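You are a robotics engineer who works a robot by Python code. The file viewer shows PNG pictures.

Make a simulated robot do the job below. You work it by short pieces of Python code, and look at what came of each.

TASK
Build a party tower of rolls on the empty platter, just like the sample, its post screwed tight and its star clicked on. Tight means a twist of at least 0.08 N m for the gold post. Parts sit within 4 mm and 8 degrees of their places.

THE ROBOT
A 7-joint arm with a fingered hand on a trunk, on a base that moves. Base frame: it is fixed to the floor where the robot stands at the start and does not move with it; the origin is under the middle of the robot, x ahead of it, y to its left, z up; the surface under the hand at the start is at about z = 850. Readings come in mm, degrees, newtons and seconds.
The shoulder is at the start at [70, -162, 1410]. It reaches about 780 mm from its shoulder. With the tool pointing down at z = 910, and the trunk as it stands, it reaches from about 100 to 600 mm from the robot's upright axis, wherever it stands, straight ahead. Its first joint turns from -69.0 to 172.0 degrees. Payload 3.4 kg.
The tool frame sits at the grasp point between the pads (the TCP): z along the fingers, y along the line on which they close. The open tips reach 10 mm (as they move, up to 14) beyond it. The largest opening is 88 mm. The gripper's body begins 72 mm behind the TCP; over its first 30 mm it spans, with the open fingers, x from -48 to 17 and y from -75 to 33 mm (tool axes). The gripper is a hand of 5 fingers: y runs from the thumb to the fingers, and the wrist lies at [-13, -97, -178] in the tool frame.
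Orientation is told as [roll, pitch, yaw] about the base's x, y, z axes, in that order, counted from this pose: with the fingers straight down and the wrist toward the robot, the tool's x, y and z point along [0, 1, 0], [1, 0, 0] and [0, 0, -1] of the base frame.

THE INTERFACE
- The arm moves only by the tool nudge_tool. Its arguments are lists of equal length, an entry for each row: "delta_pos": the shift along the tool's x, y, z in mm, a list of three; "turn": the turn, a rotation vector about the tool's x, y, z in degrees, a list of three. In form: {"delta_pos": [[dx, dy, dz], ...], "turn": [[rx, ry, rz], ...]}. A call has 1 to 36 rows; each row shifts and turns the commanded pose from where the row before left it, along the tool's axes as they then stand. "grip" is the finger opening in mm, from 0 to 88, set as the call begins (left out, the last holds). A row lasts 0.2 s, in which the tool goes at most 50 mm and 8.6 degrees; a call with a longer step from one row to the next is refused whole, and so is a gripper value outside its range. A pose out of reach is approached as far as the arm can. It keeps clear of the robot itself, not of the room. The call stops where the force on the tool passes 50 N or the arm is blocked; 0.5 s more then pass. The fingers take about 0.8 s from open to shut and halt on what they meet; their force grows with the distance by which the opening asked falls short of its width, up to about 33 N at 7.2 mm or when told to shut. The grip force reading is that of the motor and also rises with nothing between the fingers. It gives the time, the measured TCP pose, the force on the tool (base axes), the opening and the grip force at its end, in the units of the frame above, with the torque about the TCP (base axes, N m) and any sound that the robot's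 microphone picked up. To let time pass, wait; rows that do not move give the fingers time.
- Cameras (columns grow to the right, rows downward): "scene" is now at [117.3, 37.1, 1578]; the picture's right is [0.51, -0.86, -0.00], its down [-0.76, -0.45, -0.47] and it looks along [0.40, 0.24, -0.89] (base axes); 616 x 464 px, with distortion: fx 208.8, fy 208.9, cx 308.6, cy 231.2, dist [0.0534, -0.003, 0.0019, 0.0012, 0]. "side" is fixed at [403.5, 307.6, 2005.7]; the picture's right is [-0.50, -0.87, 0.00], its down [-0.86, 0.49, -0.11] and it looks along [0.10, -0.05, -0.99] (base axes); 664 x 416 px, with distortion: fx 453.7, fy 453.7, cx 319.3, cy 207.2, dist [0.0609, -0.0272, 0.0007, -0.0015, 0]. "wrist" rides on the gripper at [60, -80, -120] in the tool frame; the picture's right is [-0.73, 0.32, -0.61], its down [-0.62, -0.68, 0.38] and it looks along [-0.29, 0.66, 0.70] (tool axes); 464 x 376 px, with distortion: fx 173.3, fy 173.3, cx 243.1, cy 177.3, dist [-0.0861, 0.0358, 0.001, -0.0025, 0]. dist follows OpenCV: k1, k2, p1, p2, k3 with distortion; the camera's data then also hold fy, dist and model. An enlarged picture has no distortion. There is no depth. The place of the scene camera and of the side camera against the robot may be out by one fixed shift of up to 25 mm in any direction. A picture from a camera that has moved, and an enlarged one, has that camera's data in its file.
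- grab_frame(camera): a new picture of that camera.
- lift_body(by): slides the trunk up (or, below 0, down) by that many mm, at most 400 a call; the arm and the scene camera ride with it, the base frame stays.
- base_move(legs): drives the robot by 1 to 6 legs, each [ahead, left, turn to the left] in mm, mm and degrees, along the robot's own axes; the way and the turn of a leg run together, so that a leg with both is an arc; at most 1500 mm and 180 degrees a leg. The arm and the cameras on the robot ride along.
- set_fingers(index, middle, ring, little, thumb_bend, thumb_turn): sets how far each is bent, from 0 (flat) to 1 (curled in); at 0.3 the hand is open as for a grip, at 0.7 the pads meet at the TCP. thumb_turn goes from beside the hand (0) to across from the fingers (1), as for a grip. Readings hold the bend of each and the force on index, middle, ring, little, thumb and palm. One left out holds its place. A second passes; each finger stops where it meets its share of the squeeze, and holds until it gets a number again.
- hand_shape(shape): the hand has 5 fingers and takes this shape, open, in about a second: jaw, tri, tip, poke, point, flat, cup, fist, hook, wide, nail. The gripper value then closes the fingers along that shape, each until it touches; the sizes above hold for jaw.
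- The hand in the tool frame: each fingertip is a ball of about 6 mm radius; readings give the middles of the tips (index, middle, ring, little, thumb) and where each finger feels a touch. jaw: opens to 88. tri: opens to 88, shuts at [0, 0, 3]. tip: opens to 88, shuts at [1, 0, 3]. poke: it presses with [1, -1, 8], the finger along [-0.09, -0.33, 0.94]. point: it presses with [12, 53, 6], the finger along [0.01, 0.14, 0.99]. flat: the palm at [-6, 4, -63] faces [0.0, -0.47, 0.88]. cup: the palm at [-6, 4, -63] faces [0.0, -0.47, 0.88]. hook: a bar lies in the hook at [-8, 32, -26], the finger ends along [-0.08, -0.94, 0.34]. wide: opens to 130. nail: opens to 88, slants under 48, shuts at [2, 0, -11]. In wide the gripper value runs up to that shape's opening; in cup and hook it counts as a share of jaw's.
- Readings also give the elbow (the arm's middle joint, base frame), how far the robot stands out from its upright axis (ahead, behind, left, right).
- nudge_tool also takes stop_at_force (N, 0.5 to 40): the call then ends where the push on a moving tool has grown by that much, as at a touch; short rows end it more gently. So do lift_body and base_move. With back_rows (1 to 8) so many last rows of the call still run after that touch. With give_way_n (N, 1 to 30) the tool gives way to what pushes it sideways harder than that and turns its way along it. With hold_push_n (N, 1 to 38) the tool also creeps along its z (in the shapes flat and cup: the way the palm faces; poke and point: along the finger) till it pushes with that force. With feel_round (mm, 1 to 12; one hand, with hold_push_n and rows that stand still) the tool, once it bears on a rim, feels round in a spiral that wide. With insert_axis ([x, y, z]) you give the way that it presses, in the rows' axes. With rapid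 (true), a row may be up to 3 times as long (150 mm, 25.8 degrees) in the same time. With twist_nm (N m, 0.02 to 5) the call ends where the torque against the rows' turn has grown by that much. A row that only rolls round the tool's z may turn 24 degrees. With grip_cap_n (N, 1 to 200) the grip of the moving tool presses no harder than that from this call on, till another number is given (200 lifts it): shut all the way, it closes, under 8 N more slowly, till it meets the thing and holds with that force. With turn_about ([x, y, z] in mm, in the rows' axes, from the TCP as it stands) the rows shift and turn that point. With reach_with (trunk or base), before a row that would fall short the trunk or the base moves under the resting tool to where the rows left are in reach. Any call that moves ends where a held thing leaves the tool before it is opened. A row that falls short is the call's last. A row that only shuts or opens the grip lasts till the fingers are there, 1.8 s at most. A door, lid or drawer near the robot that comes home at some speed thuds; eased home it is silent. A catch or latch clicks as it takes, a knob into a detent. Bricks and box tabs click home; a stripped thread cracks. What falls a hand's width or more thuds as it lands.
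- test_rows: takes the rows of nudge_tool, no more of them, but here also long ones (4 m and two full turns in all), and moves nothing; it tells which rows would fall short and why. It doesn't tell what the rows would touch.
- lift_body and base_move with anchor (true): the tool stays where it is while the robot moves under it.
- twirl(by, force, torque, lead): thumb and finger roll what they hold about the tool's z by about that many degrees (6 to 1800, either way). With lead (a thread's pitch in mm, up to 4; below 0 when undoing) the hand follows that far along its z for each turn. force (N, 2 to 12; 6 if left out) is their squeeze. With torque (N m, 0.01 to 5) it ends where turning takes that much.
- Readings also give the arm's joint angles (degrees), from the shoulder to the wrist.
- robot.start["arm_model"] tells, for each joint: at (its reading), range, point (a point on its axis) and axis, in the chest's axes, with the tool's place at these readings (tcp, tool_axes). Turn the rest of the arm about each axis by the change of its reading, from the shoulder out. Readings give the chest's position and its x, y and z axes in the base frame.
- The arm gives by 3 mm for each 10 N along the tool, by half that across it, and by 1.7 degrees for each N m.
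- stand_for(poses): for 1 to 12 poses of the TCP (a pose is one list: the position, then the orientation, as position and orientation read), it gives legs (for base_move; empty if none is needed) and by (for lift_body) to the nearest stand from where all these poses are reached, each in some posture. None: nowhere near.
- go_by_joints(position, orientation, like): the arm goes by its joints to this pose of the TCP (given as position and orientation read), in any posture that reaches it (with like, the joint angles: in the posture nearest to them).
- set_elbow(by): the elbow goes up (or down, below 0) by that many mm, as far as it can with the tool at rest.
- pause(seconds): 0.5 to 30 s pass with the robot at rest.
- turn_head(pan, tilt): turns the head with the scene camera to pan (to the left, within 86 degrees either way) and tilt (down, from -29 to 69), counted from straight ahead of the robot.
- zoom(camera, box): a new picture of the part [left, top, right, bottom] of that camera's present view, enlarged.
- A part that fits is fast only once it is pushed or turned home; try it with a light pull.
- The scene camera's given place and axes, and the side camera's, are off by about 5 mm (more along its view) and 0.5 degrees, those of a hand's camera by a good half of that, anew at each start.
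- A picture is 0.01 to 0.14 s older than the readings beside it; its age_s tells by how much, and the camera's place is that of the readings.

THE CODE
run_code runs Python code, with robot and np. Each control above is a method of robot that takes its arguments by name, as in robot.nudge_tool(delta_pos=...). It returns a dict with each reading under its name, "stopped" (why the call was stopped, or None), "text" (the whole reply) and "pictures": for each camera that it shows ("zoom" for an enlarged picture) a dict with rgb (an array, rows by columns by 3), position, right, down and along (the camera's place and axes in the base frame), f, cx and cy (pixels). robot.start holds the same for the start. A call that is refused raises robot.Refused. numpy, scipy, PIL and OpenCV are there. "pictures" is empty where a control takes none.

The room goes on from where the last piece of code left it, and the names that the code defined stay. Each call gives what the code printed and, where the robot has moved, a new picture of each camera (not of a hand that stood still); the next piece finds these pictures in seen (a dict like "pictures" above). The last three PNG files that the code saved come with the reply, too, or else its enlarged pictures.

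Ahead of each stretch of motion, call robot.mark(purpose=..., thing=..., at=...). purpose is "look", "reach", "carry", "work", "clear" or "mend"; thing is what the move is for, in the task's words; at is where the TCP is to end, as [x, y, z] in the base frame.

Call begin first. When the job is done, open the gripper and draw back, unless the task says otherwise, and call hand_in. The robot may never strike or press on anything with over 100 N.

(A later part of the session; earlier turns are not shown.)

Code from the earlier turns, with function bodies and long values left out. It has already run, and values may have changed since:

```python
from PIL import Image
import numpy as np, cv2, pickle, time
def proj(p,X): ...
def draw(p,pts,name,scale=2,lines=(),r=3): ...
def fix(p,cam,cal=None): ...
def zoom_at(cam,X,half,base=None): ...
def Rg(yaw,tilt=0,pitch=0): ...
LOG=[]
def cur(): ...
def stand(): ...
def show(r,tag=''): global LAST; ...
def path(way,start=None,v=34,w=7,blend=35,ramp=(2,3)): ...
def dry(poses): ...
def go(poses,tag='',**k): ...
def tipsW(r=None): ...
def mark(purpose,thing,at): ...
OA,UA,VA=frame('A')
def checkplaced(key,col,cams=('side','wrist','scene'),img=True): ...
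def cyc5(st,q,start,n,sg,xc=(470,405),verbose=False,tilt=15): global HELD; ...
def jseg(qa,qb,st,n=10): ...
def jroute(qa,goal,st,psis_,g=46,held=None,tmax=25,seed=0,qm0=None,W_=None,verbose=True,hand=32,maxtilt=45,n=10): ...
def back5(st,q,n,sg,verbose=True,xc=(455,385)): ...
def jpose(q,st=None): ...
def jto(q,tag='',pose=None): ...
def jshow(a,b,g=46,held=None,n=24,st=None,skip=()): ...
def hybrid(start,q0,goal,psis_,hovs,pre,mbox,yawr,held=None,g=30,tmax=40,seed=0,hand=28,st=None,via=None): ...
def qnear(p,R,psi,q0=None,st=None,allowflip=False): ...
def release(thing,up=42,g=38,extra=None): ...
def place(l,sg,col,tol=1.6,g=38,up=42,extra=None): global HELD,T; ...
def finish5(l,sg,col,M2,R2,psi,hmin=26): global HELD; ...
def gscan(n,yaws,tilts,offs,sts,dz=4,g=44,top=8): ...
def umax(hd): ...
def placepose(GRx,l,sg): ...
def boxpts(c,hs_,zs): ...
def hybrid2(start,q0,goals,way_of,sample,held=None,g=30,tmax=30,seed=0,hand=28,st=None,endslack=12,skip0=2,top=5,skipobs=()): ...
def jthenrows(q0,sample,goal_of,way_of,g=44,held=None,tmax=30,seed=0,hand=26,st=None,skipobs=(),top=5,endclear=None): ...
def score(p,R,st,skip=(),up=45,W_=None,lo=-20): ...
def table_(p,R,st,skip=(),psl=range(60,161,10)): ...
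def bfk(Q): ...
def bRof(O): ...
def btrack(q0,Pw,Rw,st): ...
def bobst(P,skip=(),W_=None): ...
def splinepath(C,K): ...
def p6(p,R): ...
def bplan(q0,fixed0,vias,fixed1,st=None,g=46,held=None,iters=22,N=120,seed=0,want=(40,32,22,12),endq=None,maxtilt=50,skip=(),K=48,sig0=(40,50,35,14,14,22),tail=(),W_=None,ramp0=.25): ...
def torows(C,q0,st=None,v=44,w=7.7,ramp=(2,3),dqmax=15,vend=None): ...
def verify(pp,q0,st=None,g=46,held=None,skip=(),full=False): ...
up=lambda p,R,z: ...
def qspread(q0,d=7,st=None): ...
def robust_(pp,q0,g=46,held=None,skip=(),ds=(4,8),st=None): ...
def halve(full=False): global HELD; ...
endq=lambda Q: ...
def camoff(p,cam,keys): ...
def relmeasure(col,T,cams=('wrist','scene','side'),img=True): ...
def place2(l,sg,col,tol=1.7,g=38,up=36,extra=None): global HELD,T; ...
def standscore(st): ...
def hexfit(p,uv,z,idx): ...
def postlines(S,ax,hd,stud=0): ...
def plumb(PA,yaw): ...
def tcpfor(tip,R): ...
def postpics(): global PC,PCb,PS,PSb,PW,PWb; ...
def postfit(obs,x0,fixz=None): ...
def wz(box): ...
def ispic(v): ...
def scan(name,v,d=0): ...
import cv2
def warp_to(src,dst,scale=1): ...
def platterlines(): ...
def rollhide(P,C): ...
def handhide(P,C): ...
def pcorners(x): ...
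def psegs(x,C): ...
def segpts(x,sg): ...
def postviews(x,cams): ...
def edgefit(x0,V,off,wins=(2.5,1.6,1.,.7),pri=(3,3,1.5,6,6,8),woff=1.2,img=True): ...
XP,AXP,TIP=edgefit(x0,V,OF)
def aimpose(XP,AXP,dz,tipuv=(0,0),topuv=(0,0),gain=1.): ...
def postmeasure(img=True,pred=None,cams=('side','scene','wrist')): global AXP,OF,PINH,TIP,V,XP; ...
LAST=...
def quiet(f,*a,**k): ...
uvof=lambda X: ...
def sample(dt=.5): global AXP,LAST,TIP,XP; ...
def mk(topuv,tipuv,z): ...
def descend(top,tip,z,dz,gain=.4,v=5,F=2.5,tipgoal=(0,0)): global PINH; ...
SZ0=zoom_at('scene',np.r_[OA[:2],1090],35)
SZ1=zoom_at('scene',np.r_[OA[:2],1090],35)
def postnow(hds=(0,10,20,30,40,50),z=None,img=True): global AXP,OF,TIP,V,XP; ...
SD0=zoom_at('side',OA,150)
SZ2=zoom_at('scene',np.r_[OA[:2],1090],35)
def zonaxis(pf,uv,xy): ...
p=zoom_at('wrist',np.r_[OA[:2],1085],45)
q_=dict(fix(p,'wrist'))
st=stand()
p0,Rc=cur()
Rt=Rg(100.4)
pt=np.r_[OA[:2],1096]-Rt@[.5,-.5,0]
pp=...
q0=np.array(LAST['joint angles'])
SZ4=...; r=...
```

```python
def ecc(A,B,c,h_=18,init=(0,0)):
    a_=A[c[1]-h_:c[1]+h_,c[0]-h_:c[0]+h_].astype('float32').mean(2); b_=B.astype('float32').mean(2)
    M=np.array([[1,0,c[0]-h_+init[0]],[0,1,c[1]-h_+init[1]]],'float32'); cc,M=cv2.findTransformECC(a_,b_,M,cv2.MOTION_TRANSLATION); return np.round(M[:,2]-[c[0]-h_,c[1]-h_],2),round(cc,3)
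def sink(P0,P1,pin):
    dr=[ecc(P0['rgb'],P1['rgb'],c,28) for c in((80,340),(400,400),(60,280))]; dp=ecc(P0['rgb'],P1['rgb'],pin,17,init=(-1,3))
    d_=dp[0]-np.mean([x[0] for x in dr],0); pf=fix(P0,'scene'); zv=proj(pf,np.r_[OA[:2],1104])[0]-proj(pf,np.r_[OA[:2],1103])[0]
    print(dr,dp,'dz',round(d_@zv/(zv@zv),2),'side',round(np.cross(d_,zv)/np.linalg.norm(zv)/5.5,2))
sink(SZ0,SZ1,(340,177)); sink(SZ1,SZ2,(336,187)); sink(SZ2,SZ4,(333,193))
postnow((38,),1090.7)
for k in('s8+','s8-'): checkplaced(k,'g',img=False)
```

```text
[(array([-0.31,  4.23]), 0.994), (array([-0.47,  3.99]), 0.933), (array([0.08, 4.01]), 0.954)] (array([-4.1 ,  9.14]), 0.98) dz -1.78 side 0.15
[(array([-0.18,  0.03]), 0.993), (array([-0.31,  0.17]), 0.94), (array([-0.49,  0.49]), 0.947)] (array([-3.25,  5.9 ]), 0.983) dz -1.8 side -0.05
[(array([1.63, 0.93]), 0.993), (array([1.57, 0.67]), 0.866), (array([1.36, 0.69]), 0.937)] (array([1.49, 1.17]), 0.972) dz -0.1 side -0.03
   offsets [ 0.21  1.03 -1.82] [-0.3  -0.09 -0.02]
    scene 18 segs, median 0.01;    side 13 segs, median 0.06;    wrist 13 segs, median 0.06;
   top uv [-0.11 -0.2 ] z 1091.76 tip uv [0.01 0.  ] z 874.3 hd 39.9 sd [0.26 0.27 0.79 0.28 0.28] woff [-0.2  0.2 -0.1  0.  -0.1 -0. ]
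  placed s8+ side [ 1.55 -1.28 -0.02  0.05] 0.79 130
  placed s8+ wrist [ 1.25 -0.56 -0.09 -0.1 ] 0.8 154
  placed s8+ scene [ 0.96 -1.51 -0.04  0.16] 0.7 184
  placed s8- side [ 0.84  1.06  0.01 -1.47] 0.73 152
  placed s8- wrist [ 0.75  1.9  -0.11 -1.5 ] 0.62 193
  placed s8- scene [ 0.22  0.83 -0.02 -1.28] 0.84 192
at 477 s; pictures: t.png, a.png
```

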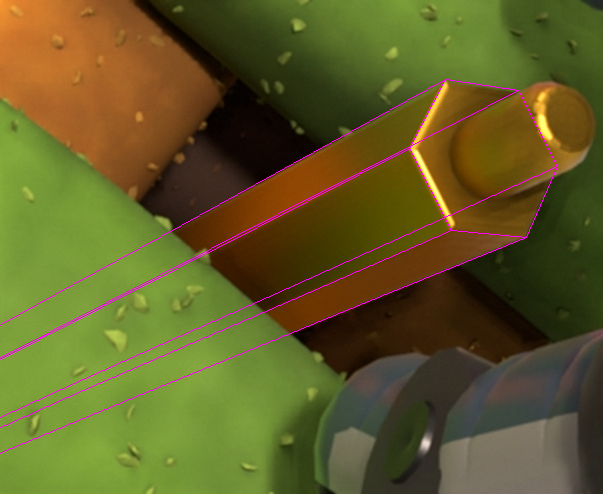

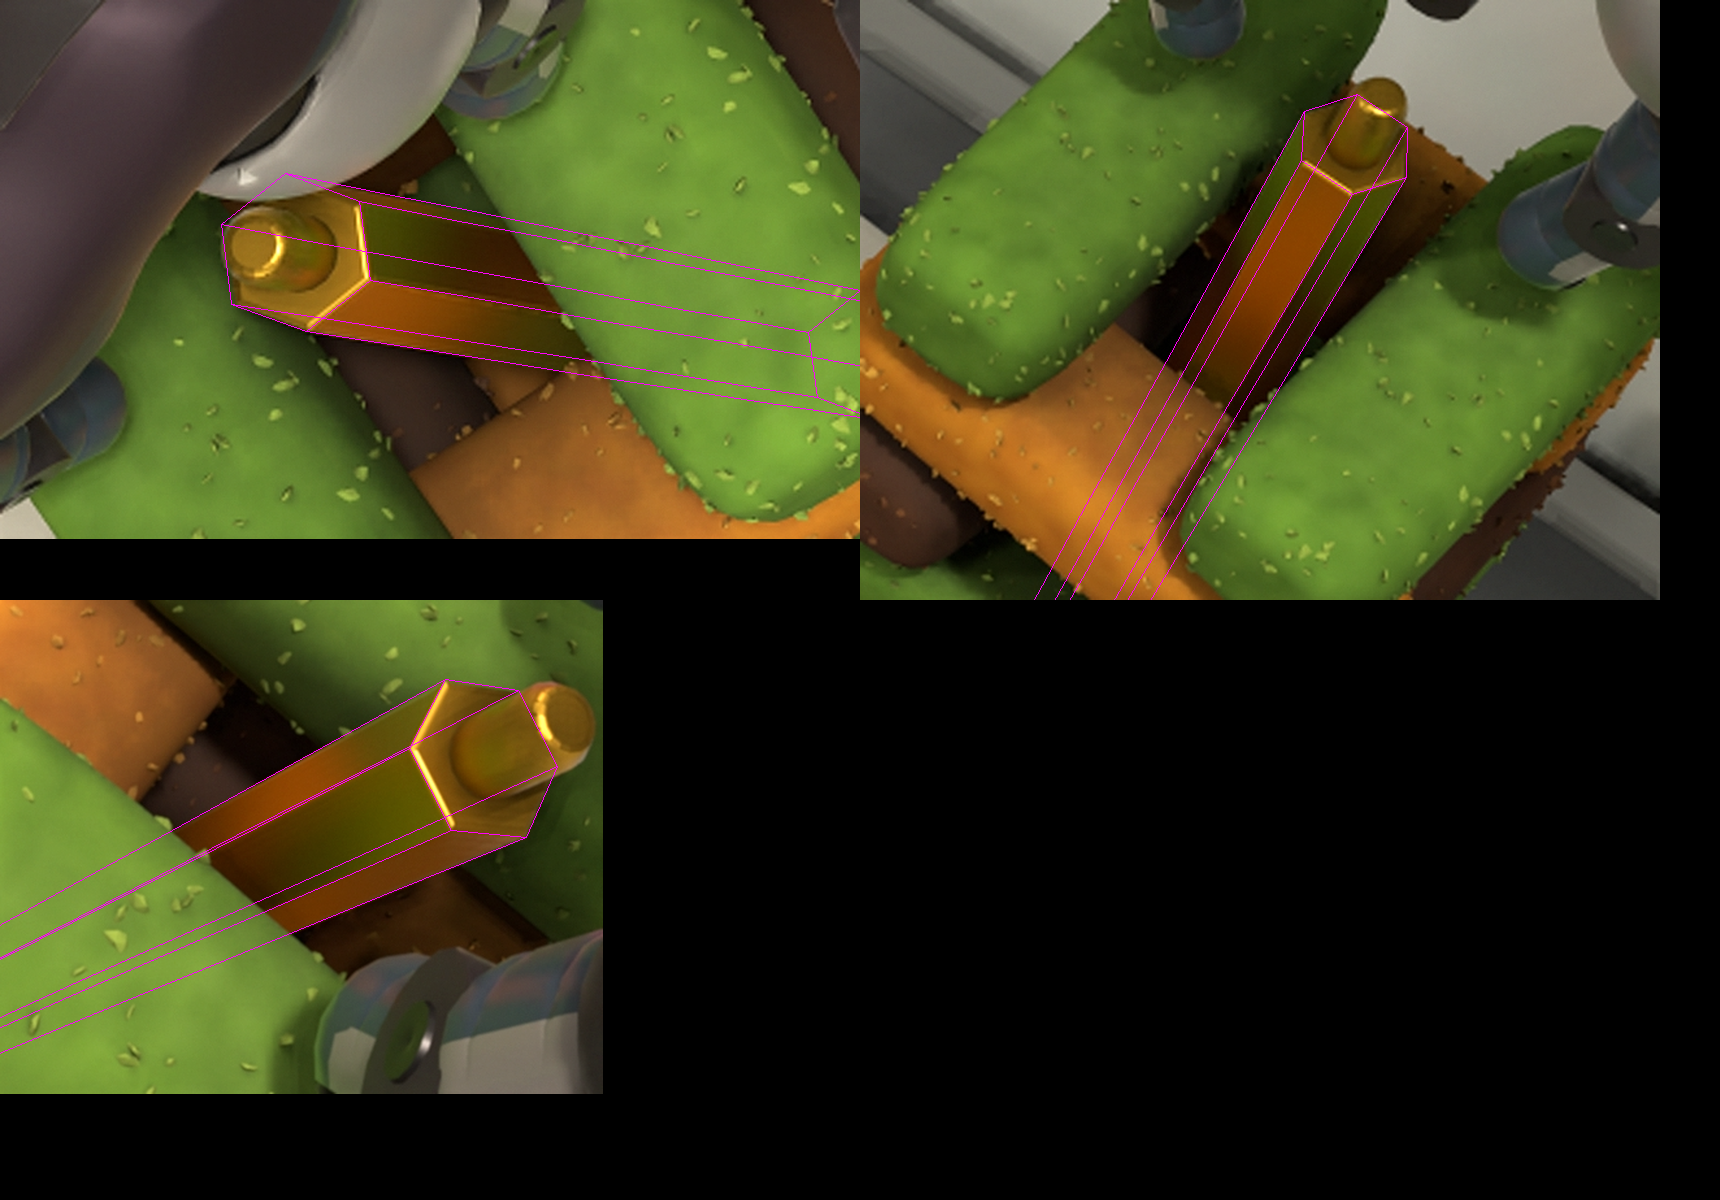

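```python
p0,Rc=cur(); Rt=Rg(100.4); pu=np.r_[OA[:2]-(Rt@[0,1.0,0])[:2],1119]
pp=path([(pu,Rt)],v=10,ramp=(1,1))
if dry(pp):
    mark('mend','gold post',pu); r=go(pp,'up')
    if abs(cur()[0][2]-1119)<3:
        r=show(robot.hand_shape(shape='tri'),'tri')
        pd=np.r_[pu[:2],1088]; mark('reach','gold post',pd); p0,Rc=cur()
        pp=[(p0,Rc)]*2+path([(np.r_[pd[:2],1106],Rt),(pd,Rt)],v=5,blend=3,ramp=(1,1))
        r=go(pp,'down',grip=27,stop_at_force=4); print(r['fingertips'])
        def topview():
            for cam,nm_,sc_ in(('wrist','a.png',2),('scene','b.png',1.5)):
                p=zoom_at(cam,np.r_[OA[:2],1088],32); q_=dict(fix(p,cam)); q_['rgb']=np.clip(p['rgb']*1.4,0,255).astype('uint8'); draw(q_,tipsW(),nm_,sc_,postlines(np.r_[OA[:2],1091.7],[0,0,1],XP[5])[:1])
        topview()
```

```text
every row is in reach
up t 478.7 p [607.7, 554.2, 1119.0] o [0.1, -0.2, 100.4] F [-1.0, -0.3, 0.2] gap 40.5 gf 0.0 ff [0.1, 0.0, 0.0, 0.0, 0.1, 0.1] | q [101.8, 12.3, -144.4, 85.5, -1.0, 15.0, 96.1] psi 143.0 stand [ 149.9  358.3   20.5 1446.8]  
   extra {"joints allow a turn about the tool's z of": [170.0, -70.0]}
tri t 479.6 p [608.7, 553.1, 1119.3] o [0.0, -0.2, 100.4] F [-0.6, 0.6, 0.3] gap 86.6 gf 0.1 ff [0.1, 0.0, 0.0, 0.0, 0.0, 0.1] | q [101.8, 12.4, -144.4, 85.6, -1.0, 15.0, 96.1] psi 144.0 stand [ 149.8  358.3   20.5 1446.8]  
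down t 483.2 p [606.3, 556.6, 1087.4] o [-0.3, 0.1, 100.3] F [0.1, 0.5, 0.6] gap 26.0 gf 0.1 ff [0.1, 0.0, 0.1, 0.0, 0.0, 0.0] | q [96.3, 11.8, -143.1, 81.9, -4.7, 13.9, 96.8] psi 141.0 stand [ 149.9  358.3   20.5 1447.8]  
   extra {"joints allow a turn about the tool's z of": [170.0, -60.0]}
[[6.6, 19.1, 2.8], [-7.2, 19.3, 3.2], [-20.8, -6.7, -46.2], [-31.3, -7.3, -52.2], [-0.6, -19.5, 3.4]]
at 483 s; pictures: scene, wrist, side, a.png, b.png
```

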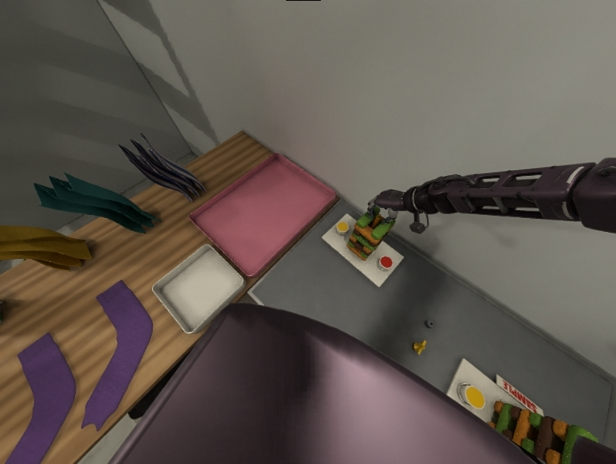

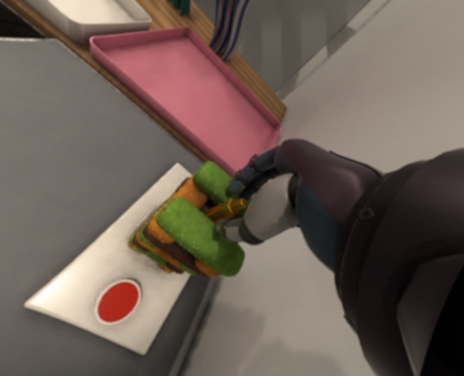

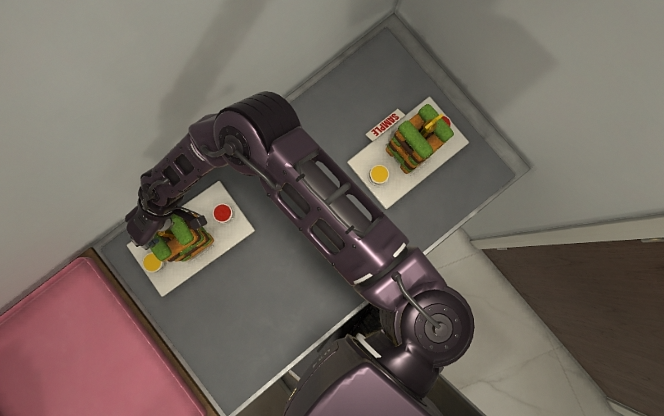

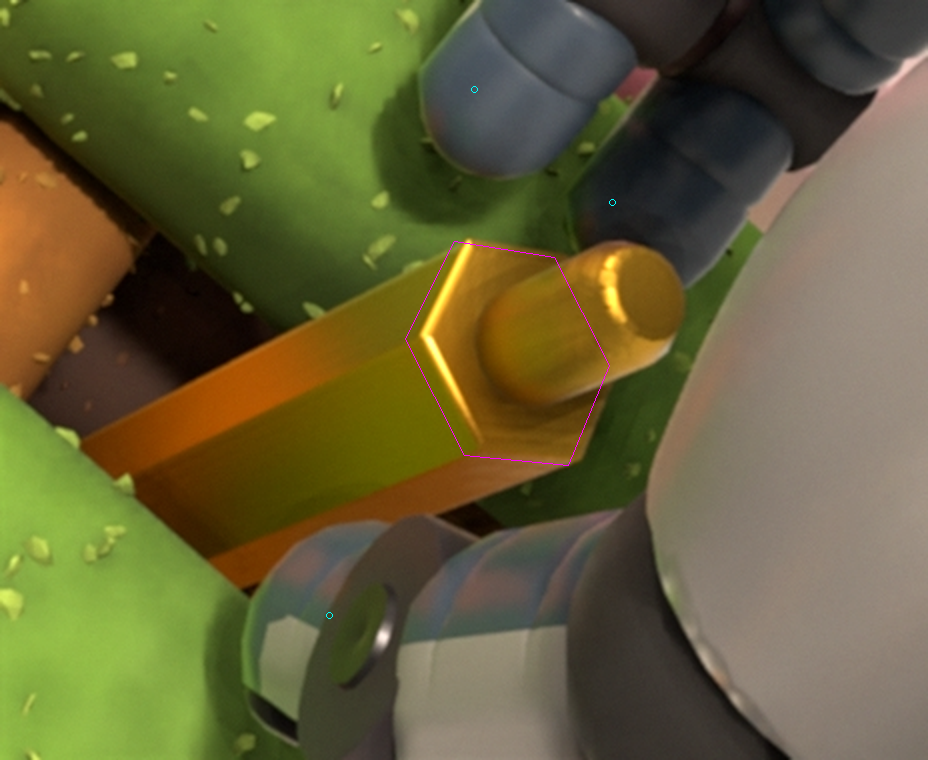

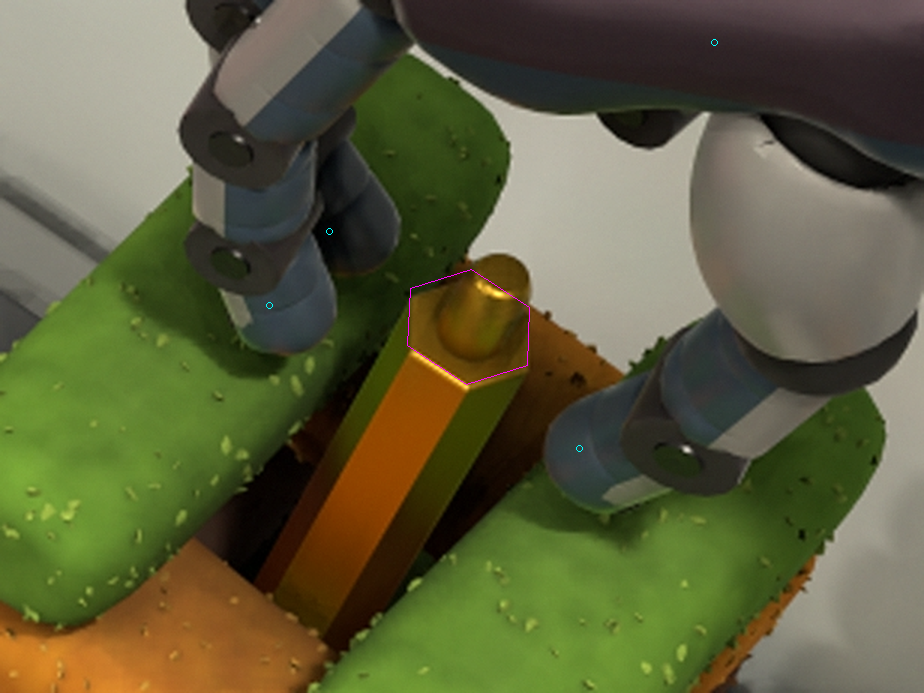

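```python
mark('work','gold post',cur()[0])
r=show(robot.nudge_tool(delta_pos=[[0,0,0]],turn=[[0,0,0]],grip=0,grip_cap_n=7.5),'close'); print(r['fingertips'],r['torque'])
def feel(n=1,dt=.5):
    global LAST
    T_=[];F_=[]
    for i in range(n):
        r=robot.pause(seconds=dt); LAST=r; T_.append(r['torque']); F_.append(r['mean force'])
    p0,Rc=cur(); print('  yaw',r['orientation'][2],'F',np.round(np.mean(F_,0),2),'tool',np.round(Rc.T@np.mean(F_,0),2),'Tz',[t[2] for t in T_],'ff',r['finger forces'],'tips',[r['fingertips'][i] for i in(0,1,4)],'touch',[r['touch'][i] for i in(0,1,4)] if 'touch' in r else None); return r
feel(1); topview()
```

```text
close t 484.7 p [606.7, 556.3, 1087.0] o [-0.3, 0.1, 100.3] F [1.2, -1.8, -0.1] gap 7.8 gf 5.1 ff [1.9, 2.6, 0.0, 0.0, 6.3, 0.0] | q [96.2, 11.7, -143.1, 81.8, -4.7, 13.9, 96.9] psi 141.0 stand [ 149.6  357.9   20.5 1448.4]  
   extra {'mean force': [0.14, -0.29, 0.05], 'touch': [[4.7, 6.5, 3.1], [-2.8, 7.0, 3.6], None, None, [-0.1, -5.7, 2.8]], "joints allow a turn about the tool's z of": [170.0, -60.0]}
[[7.4, 10.9, 3.0], [-7.4, 9.3, 3.6], [-21.3, -5.3, -48.8], [-30.0, -6.7, -54.2], [0.4, -11.0, 2.8]] [-0.01, -0.01, -0.01]
  yaw 100.3 F [ 0.68 -2.17  0.3 ] tool [-0.28 -2.26 -0.29] Tz [0.01] ff [2.3, 2.2, 0.0, 0.0, 6.8, 0.1] tips [[7.1, 9.8, 3.4], [-7.1, 9.8, 3.0], [0.4, -11.0, 2.8]] touch [[4.4, 7.2, 2.6], [-4.3, 6.2, 2.8], [0.1, -6.4, 2.9]]
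at 485 s; pictures: scene, wrist, side, a.png, b.png
```

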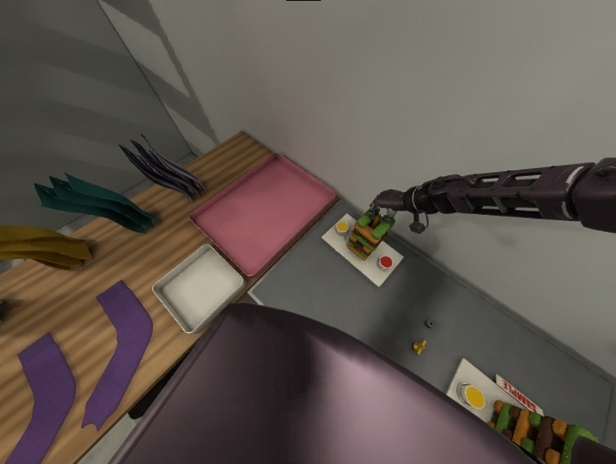

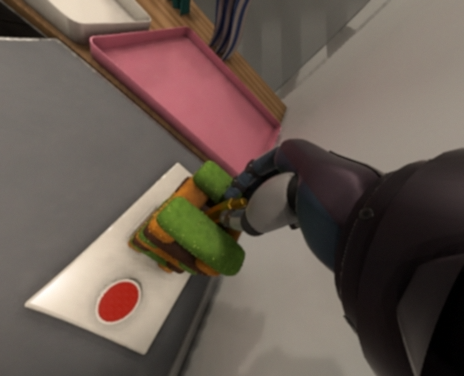

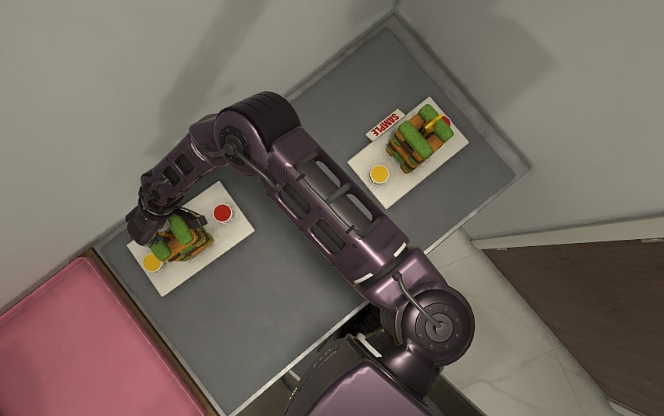

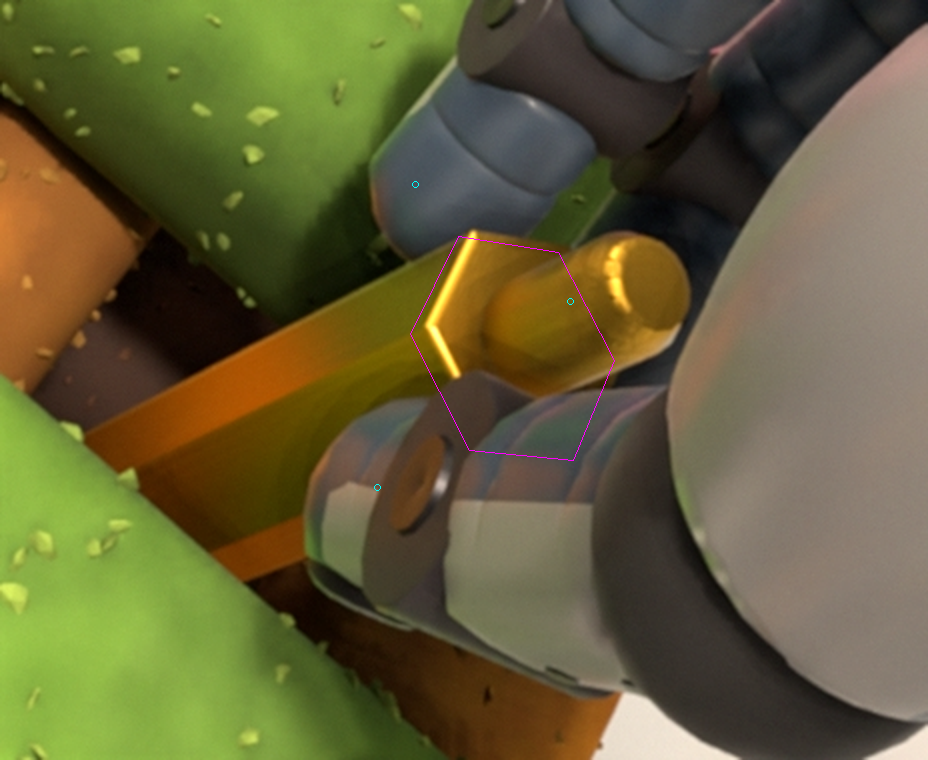

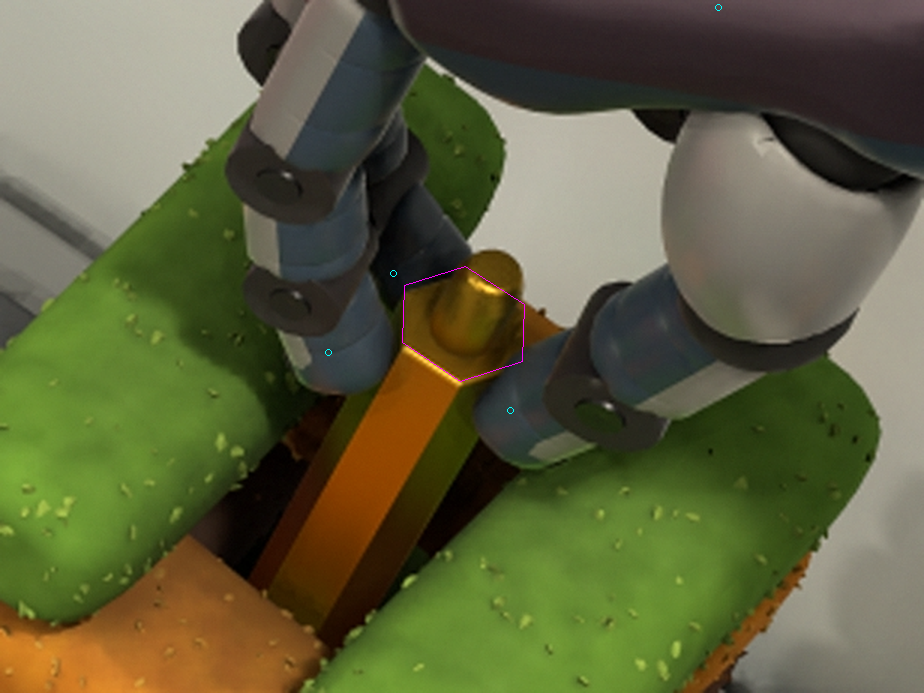

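```python
r=show(robot.nudge_tool(delta_pos=[[0,-.5,0],[0,-.5,0],[0,0,0],[0,0,0]],turn=[[0,0,0]]*4,grip=0,grip_cap_n=18),'squeeze'); print(r['fingertips'],r['torque'])
feel(2); topview()
```

```text
squeeze t 486.5 p [607.1, 554.5, 1087.5] o [-0.4, 0.1, 100.3] F [0.9, -2.1, -0.5] gap 5.8 gf 13.2 ff [6.2, 7.0, 0.0, 0.0, 12.1, 0.1] | q [96.3, 12.0, -143.1, 82.1, -4.8, 13.7, 96.7] psi 142.0 stand [ 149.9  358.1   20.5 1448.4]  
   extra {'mean force': [1.18, -1.51, 0.49], 'touch': [[4.8, 7.5, 3.4], [-4.9, 4.3, 5.4], None, None, [-0.8, -4.7, 2.0]], "joints allow a turn about the tool's z of": [170.0, -60.0]}
[[7.7, 10.0, 2.4], [-9.1, 6.7, 3.2], [-21.9, -4.6, -54.4], [-31.2, -4.9, -59.6], [0.2, -8.7, 1.7]] [-0.02, -0.03, -0.02]
  yaw 100.3 F [ 1.5  -1.33 -0.11] tool [-1.24 -1.58  0.12] Tz [0.04, 0.02] ff [11.2, 12.3, 0.0, 0.0, 16.3, 0.1] tips [[7.1, 10.2, 3.4], [-8.4, 8.2, 3.7], [0.5, -9.4, 3.2]] touch [[5.1, 8.2, 3.6], [-4.7, 6.6, 7.0], [-0.9, -5.2, 2.3]]
at 488 s; pictures: scene, wrist, side, a.png, b.png
```

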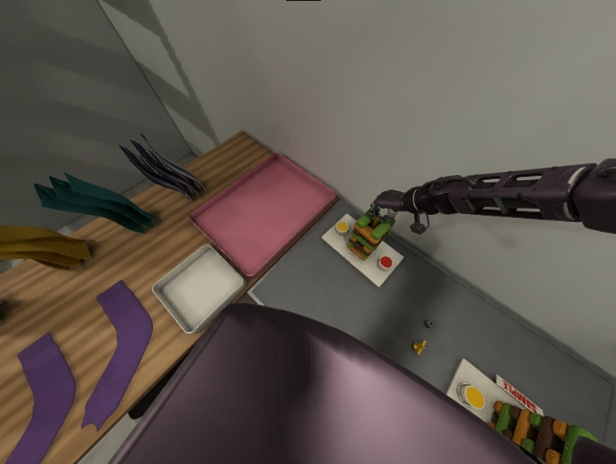

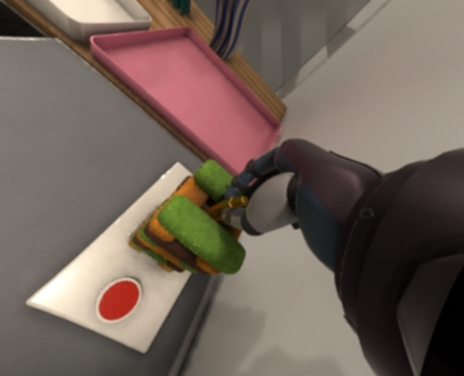

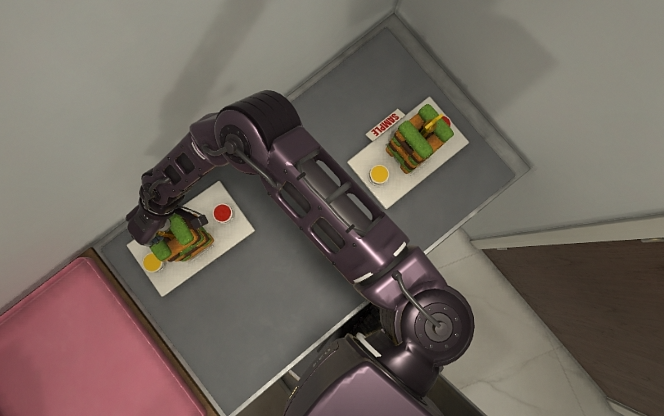

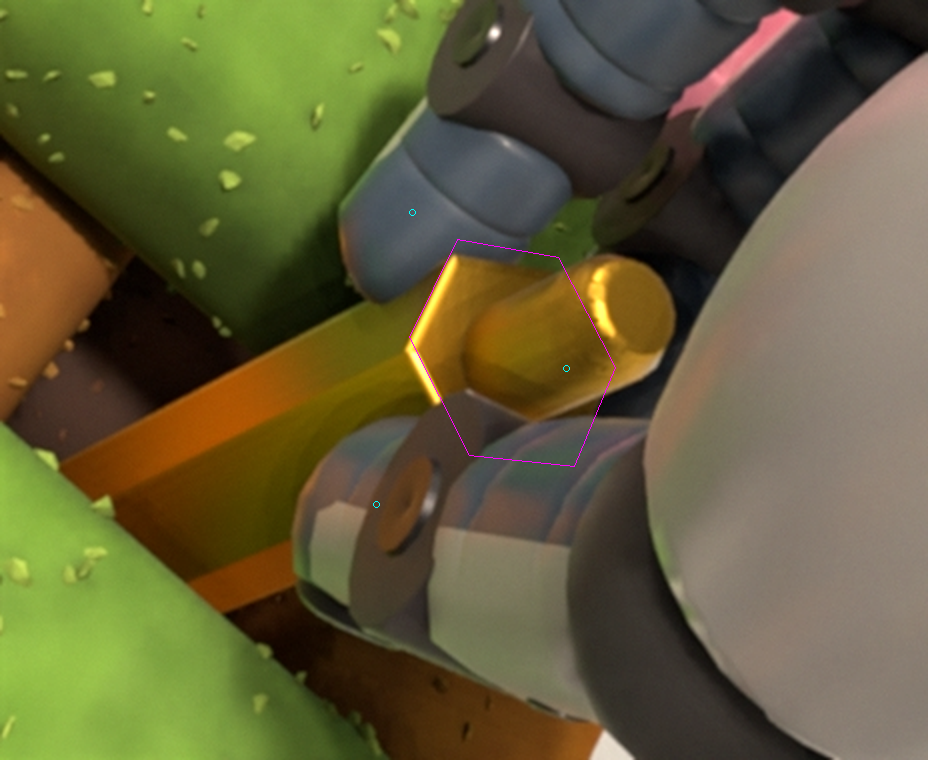

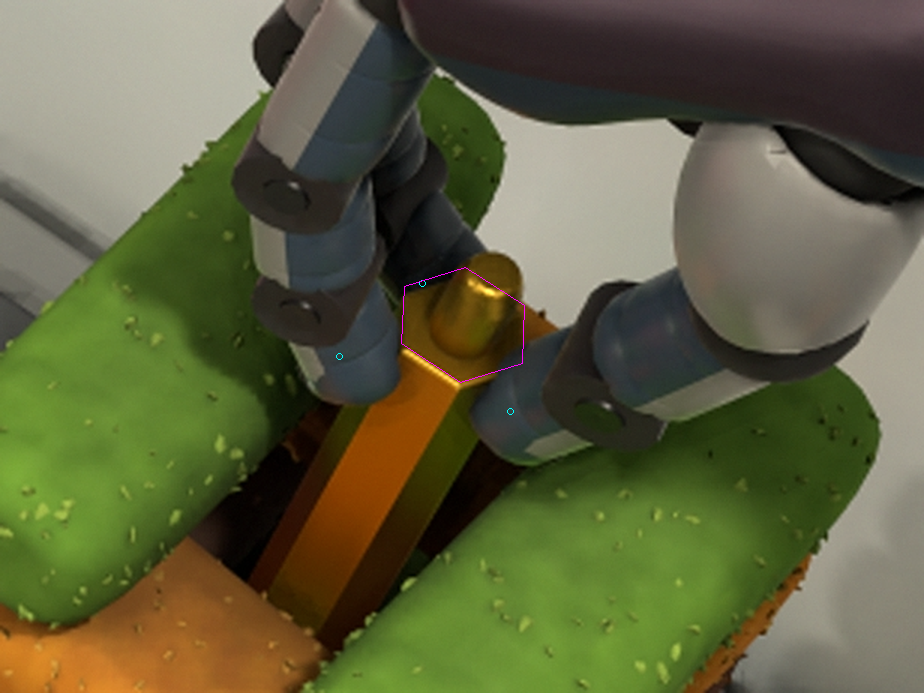

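```python
def wturn(deg,shift=(0,0),nm=.14,step=2.):
    n=int(round(abs(deg)/step)); d=[[shift[0]/2,shift[1]/2,0]]*2+[[0,0,0]]*(n-2)
    r=show(robot.nudge_tool(delta_pos=d,turn=[[0,0,deg/n]]*n,turn_about=[-.3,1.8,0],twist_nm=nm,stop_at_force=5),'turn'); print('  torque',r['torque']); return r
r=wturn(14,(-.3,-.4)); feel(2); topview()
```

```text
turn t 489.4 p [608.6, 554.5, 1088.1] o [-0.2, 0.0, 86.2] F [2.1, 0.3, 0.0] gap 5.9 gf 17.9 ff [9.5, 12.9, 0.1, 0.2, 16.3, 0.0] | q [98.6, 11.2, -145.9, 88.9, 1.5, -0.2, 103.6] psi 143.0 stand [ 150.7  358.3   20.5 1446.9]  
   extra {'touch': [[5.7, 7.0, 2.5], [-3.5, 5.3, 6.9], None, None, [-0.1, -5.4, 2.2]], "joints allow a turn about the tool's z of": [150.0, -80.0]}
  torque [-0.02, -0.05, -0.01]
  yaw 86.3 F [ 2.34  0.13 -0.06] tool [-2.33  0.28  0.06] Tz [0.0, 0.0] ff [9.5, 11.0, 0.0, 0.0, 16.8, 0.0] tips [[7.6, 9.7, 2.7], [-5.1, 7.9, 3.2], [-1.0, -8.8, 2.4]] touch [[7.1, 6.4, 2.8], [-3.3, 5.6, 7.0], [-0.4, -6.8, 2.4]]
at 490 s; pictures: scene, wrist, side, a.png, b.png
```

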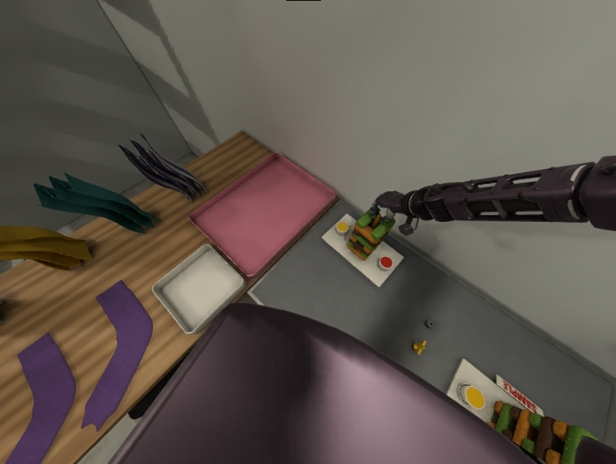

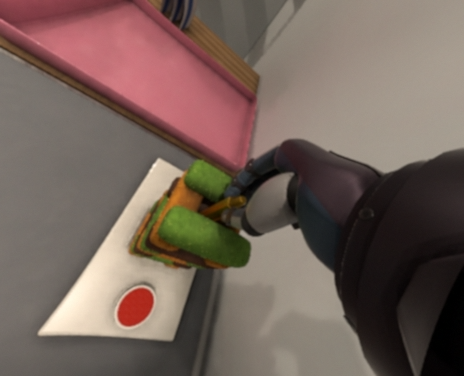

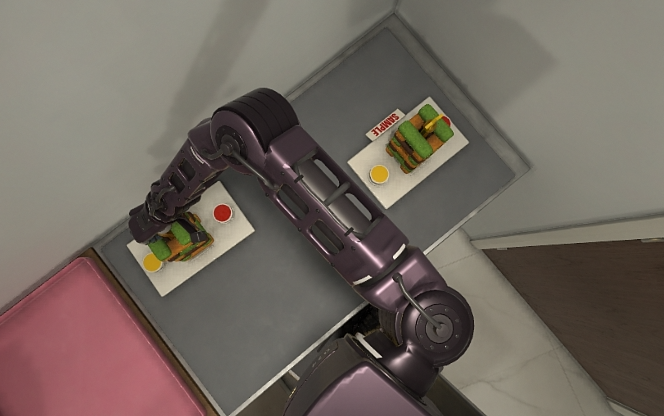

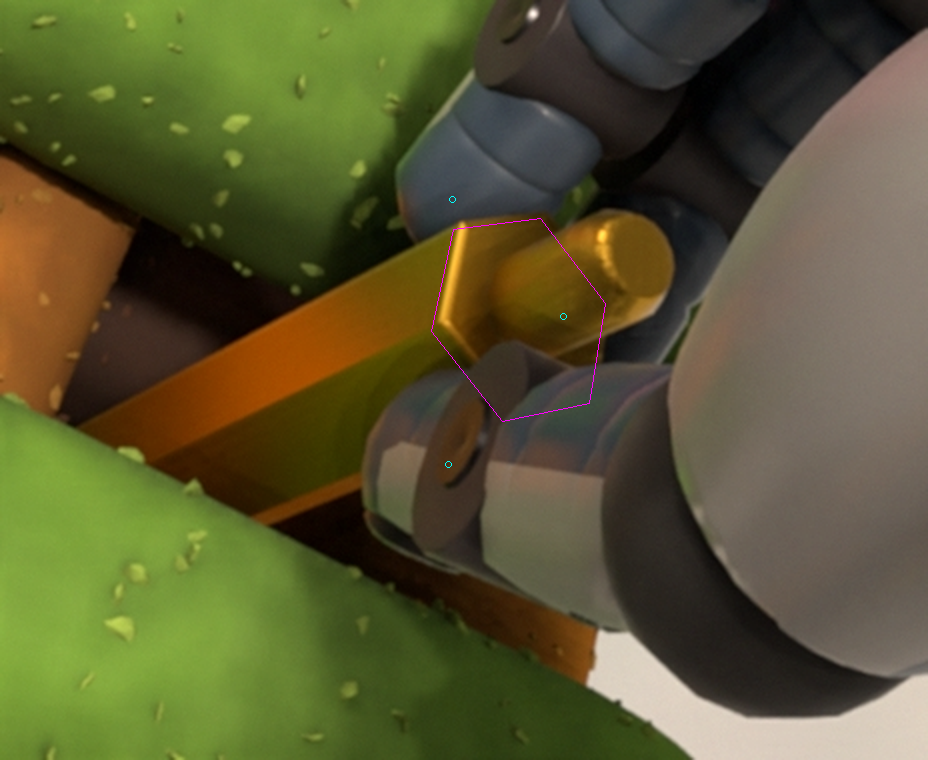

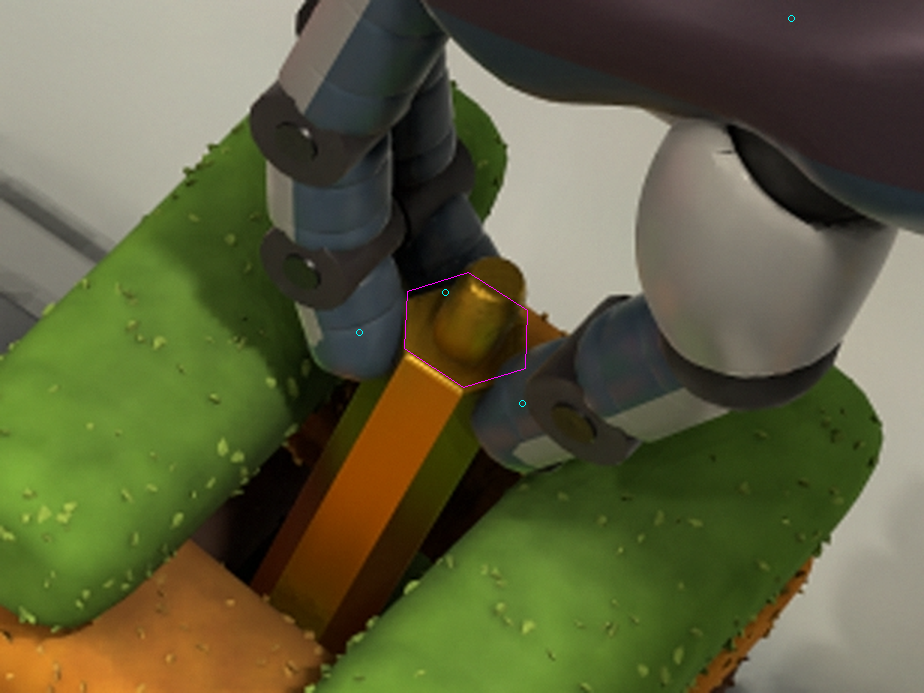

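```python
r=wturn(22,(-.7,0)); feel(2); topview()
```

```text
turn t 494.6 p [607.7, 553.5, 1086.9] o [-0.2, -0.2, 66.5] F [1.4, -5.6, 0.8] gap 4.7 gf 18.2 ff [17.9, 5.8, 0.0, 0.0, 20.5, 0.0] | q [97.9, 11.9, -143.0, 95.7, 21.8, -19.4, 98.3] psi 142.0 stand [ 149.1  356.    20.5 1448.5] STOP: stopped in row 11: the force on the tool changed by as much as was asked; the commanded pose now lies on the row's line, as far along as the tool got
   extra {'touch': [[5.7, 9.4, 3.1], [-3.9, 3.1, -1.0], None, None, [0.9, -5.4, 2.5]], "joints allow a turn about the tool's z of": [130.0, -100.0], 'stopped in row 11': "the force on the tool changed by as much as was asked; the commanded pose now lies on the row's line, as far along as the tool got"}
  torque [0.02, 0.02, 0.15]
  yaw 66.5 F [ 1.48 -4.72  0.78] tool [-3.25 -3.74 -0.78] Tz [0.16, 0.1] ff [17.5, 5.9, 0.0, 0.0, 20.2, 0.0] tips [[2.8, 13.3, 2.7], [-7.6, 0.6, 0.2], [0.3, -8.2, 2.6]] touch [[2.5, 10.6, 3.2], [-3.4, 5.3, -2.7], [1.6, -5.5, 1.5]]
at 496 s; pictures: scene, wrist, side, a.png, b.png
```

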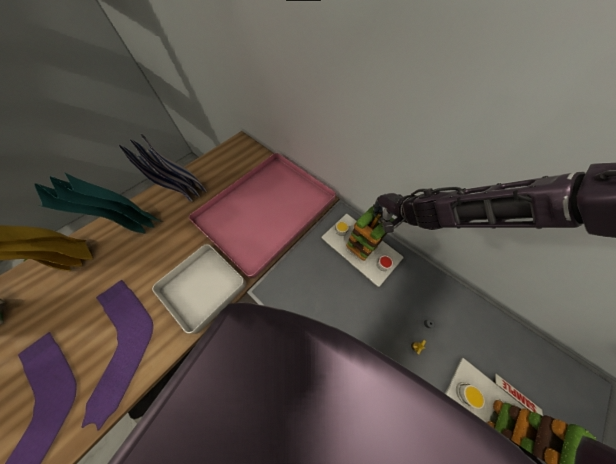

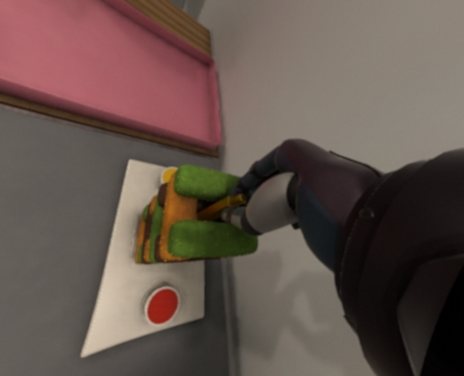

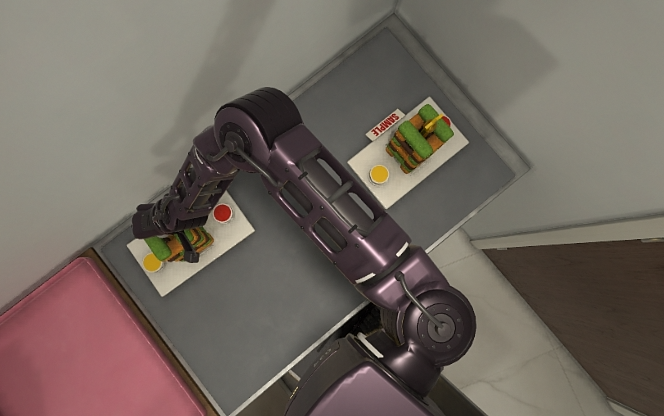

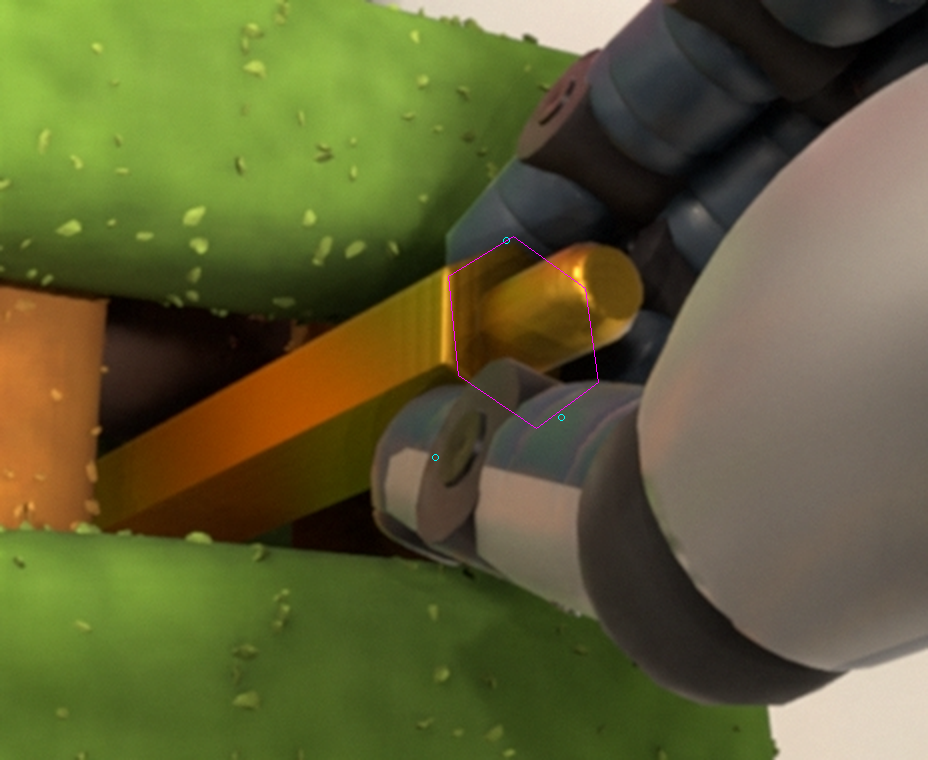

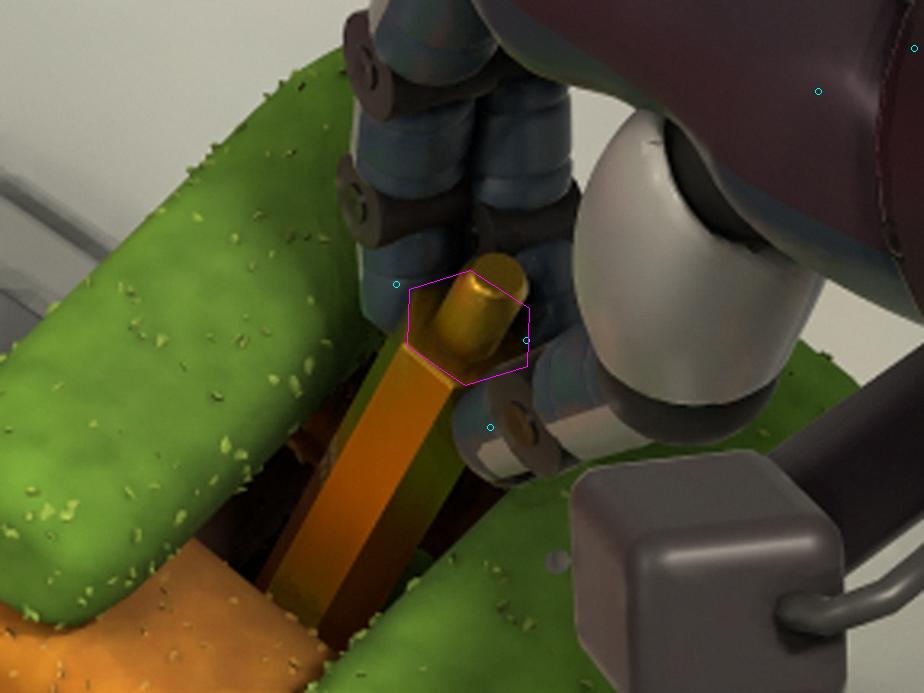

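```python
postnow((33,),1091.7)
SD1=zoom_at('side',OA,150); draw(fix(SD1,'side'),[],'c.png',1.6,platterlines())
for c in((584,178),(84,235),(250,400),(458,106),(185,325)): 
    try: print(c,ecc(SD0['rgb'],SD1['rgb'],c,14))
    except Exception as ex: print(c,'fail')
print([ (L_['clock'],{k:v for k,v in L_.items() if 'sound' in k or 'heard' in k}) for L_ in LOG if any('sound' in k or 'heard' in k for k in L_)])
print(LAST['text'])
```

```text
offsets [ 1.21  1.7  -4.48] [-0.03 -0.08 -0.6 ]
    scene 16 segs, median 0.03;    side 5 segs, median 0.04;    wrist 13 segs, median 0.1;
   top uv [-0.35  0.09] z 1091.7 tip uv [ 0.02 -0.02] z 874.2 hd 31.9 sd [0.35 0.34 0.93 0.29 0.28] woff [ 0.5 -0.5  0.6 -0.   0.  -0. ]
(584, 178) (array([0.07, 0.4 ]), 0.999)
(84, 235) (array([0.11, 0.25]), 1.0)
(250, 400) (array([-0.82,  0.78]), 0.987)
(458, 106) fail
(185, 325) (array([ 0.43, -0.28]), 0.986)
[]
clock: 495.6
position: [608.0, 553.5, 1086.8]
orientation: [-0.2, -0.3, 66.5]
contact_force: [3.3, -4.9, 0.4]
mean force: [1.68, -4.61, 0.66]
torque: [0.03, -0.03, 0.1]
finger_gap: 5.4
gripper_force: 18.2
shape: tri
bend: [0.63, 0.73, 1.0, 1.0, 0.68, 1.0]
finger forces: [17.5, 5.9, 0.0, 0.0, 20.2, 0.0]
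fingertips: [[2.8, 13.3, 2.7], [-7.6, 0.6, 0.2], [-21.9, -4.6, -54.4], [-31.2, -4.9, -59.6], [0.3, -8.2, 2.6]]
touch: [[2.5, 10.6, 3.2], [-3.4, 5.3, -2.7], -, -, [1.6, -5.5, 1.5]]
joint angles: [97.9, 12.0, -143.0, 95.6, 21.7, -19.2, 98.3]
elbow: [571.5, 296.0, 1468.0]
trunk travel left (down, up): [-931.0, 9.0]
robot x, y, heading: [150.4, 353.8, 20.6]
stands out: [551.0, 261.0, 261.0, 280.0]
chest position: [149.2, 356.0, 1448.4]
chest axes: [[0.9369, 0.3495, -0.001], [-0.3495, 0.9369, 0.0022], [0.0017, -0.0017, 1.0]]
head pan, tilt: [30.4, 62.3]
at 496 s; pictures: t.png, a.png, c.png
```

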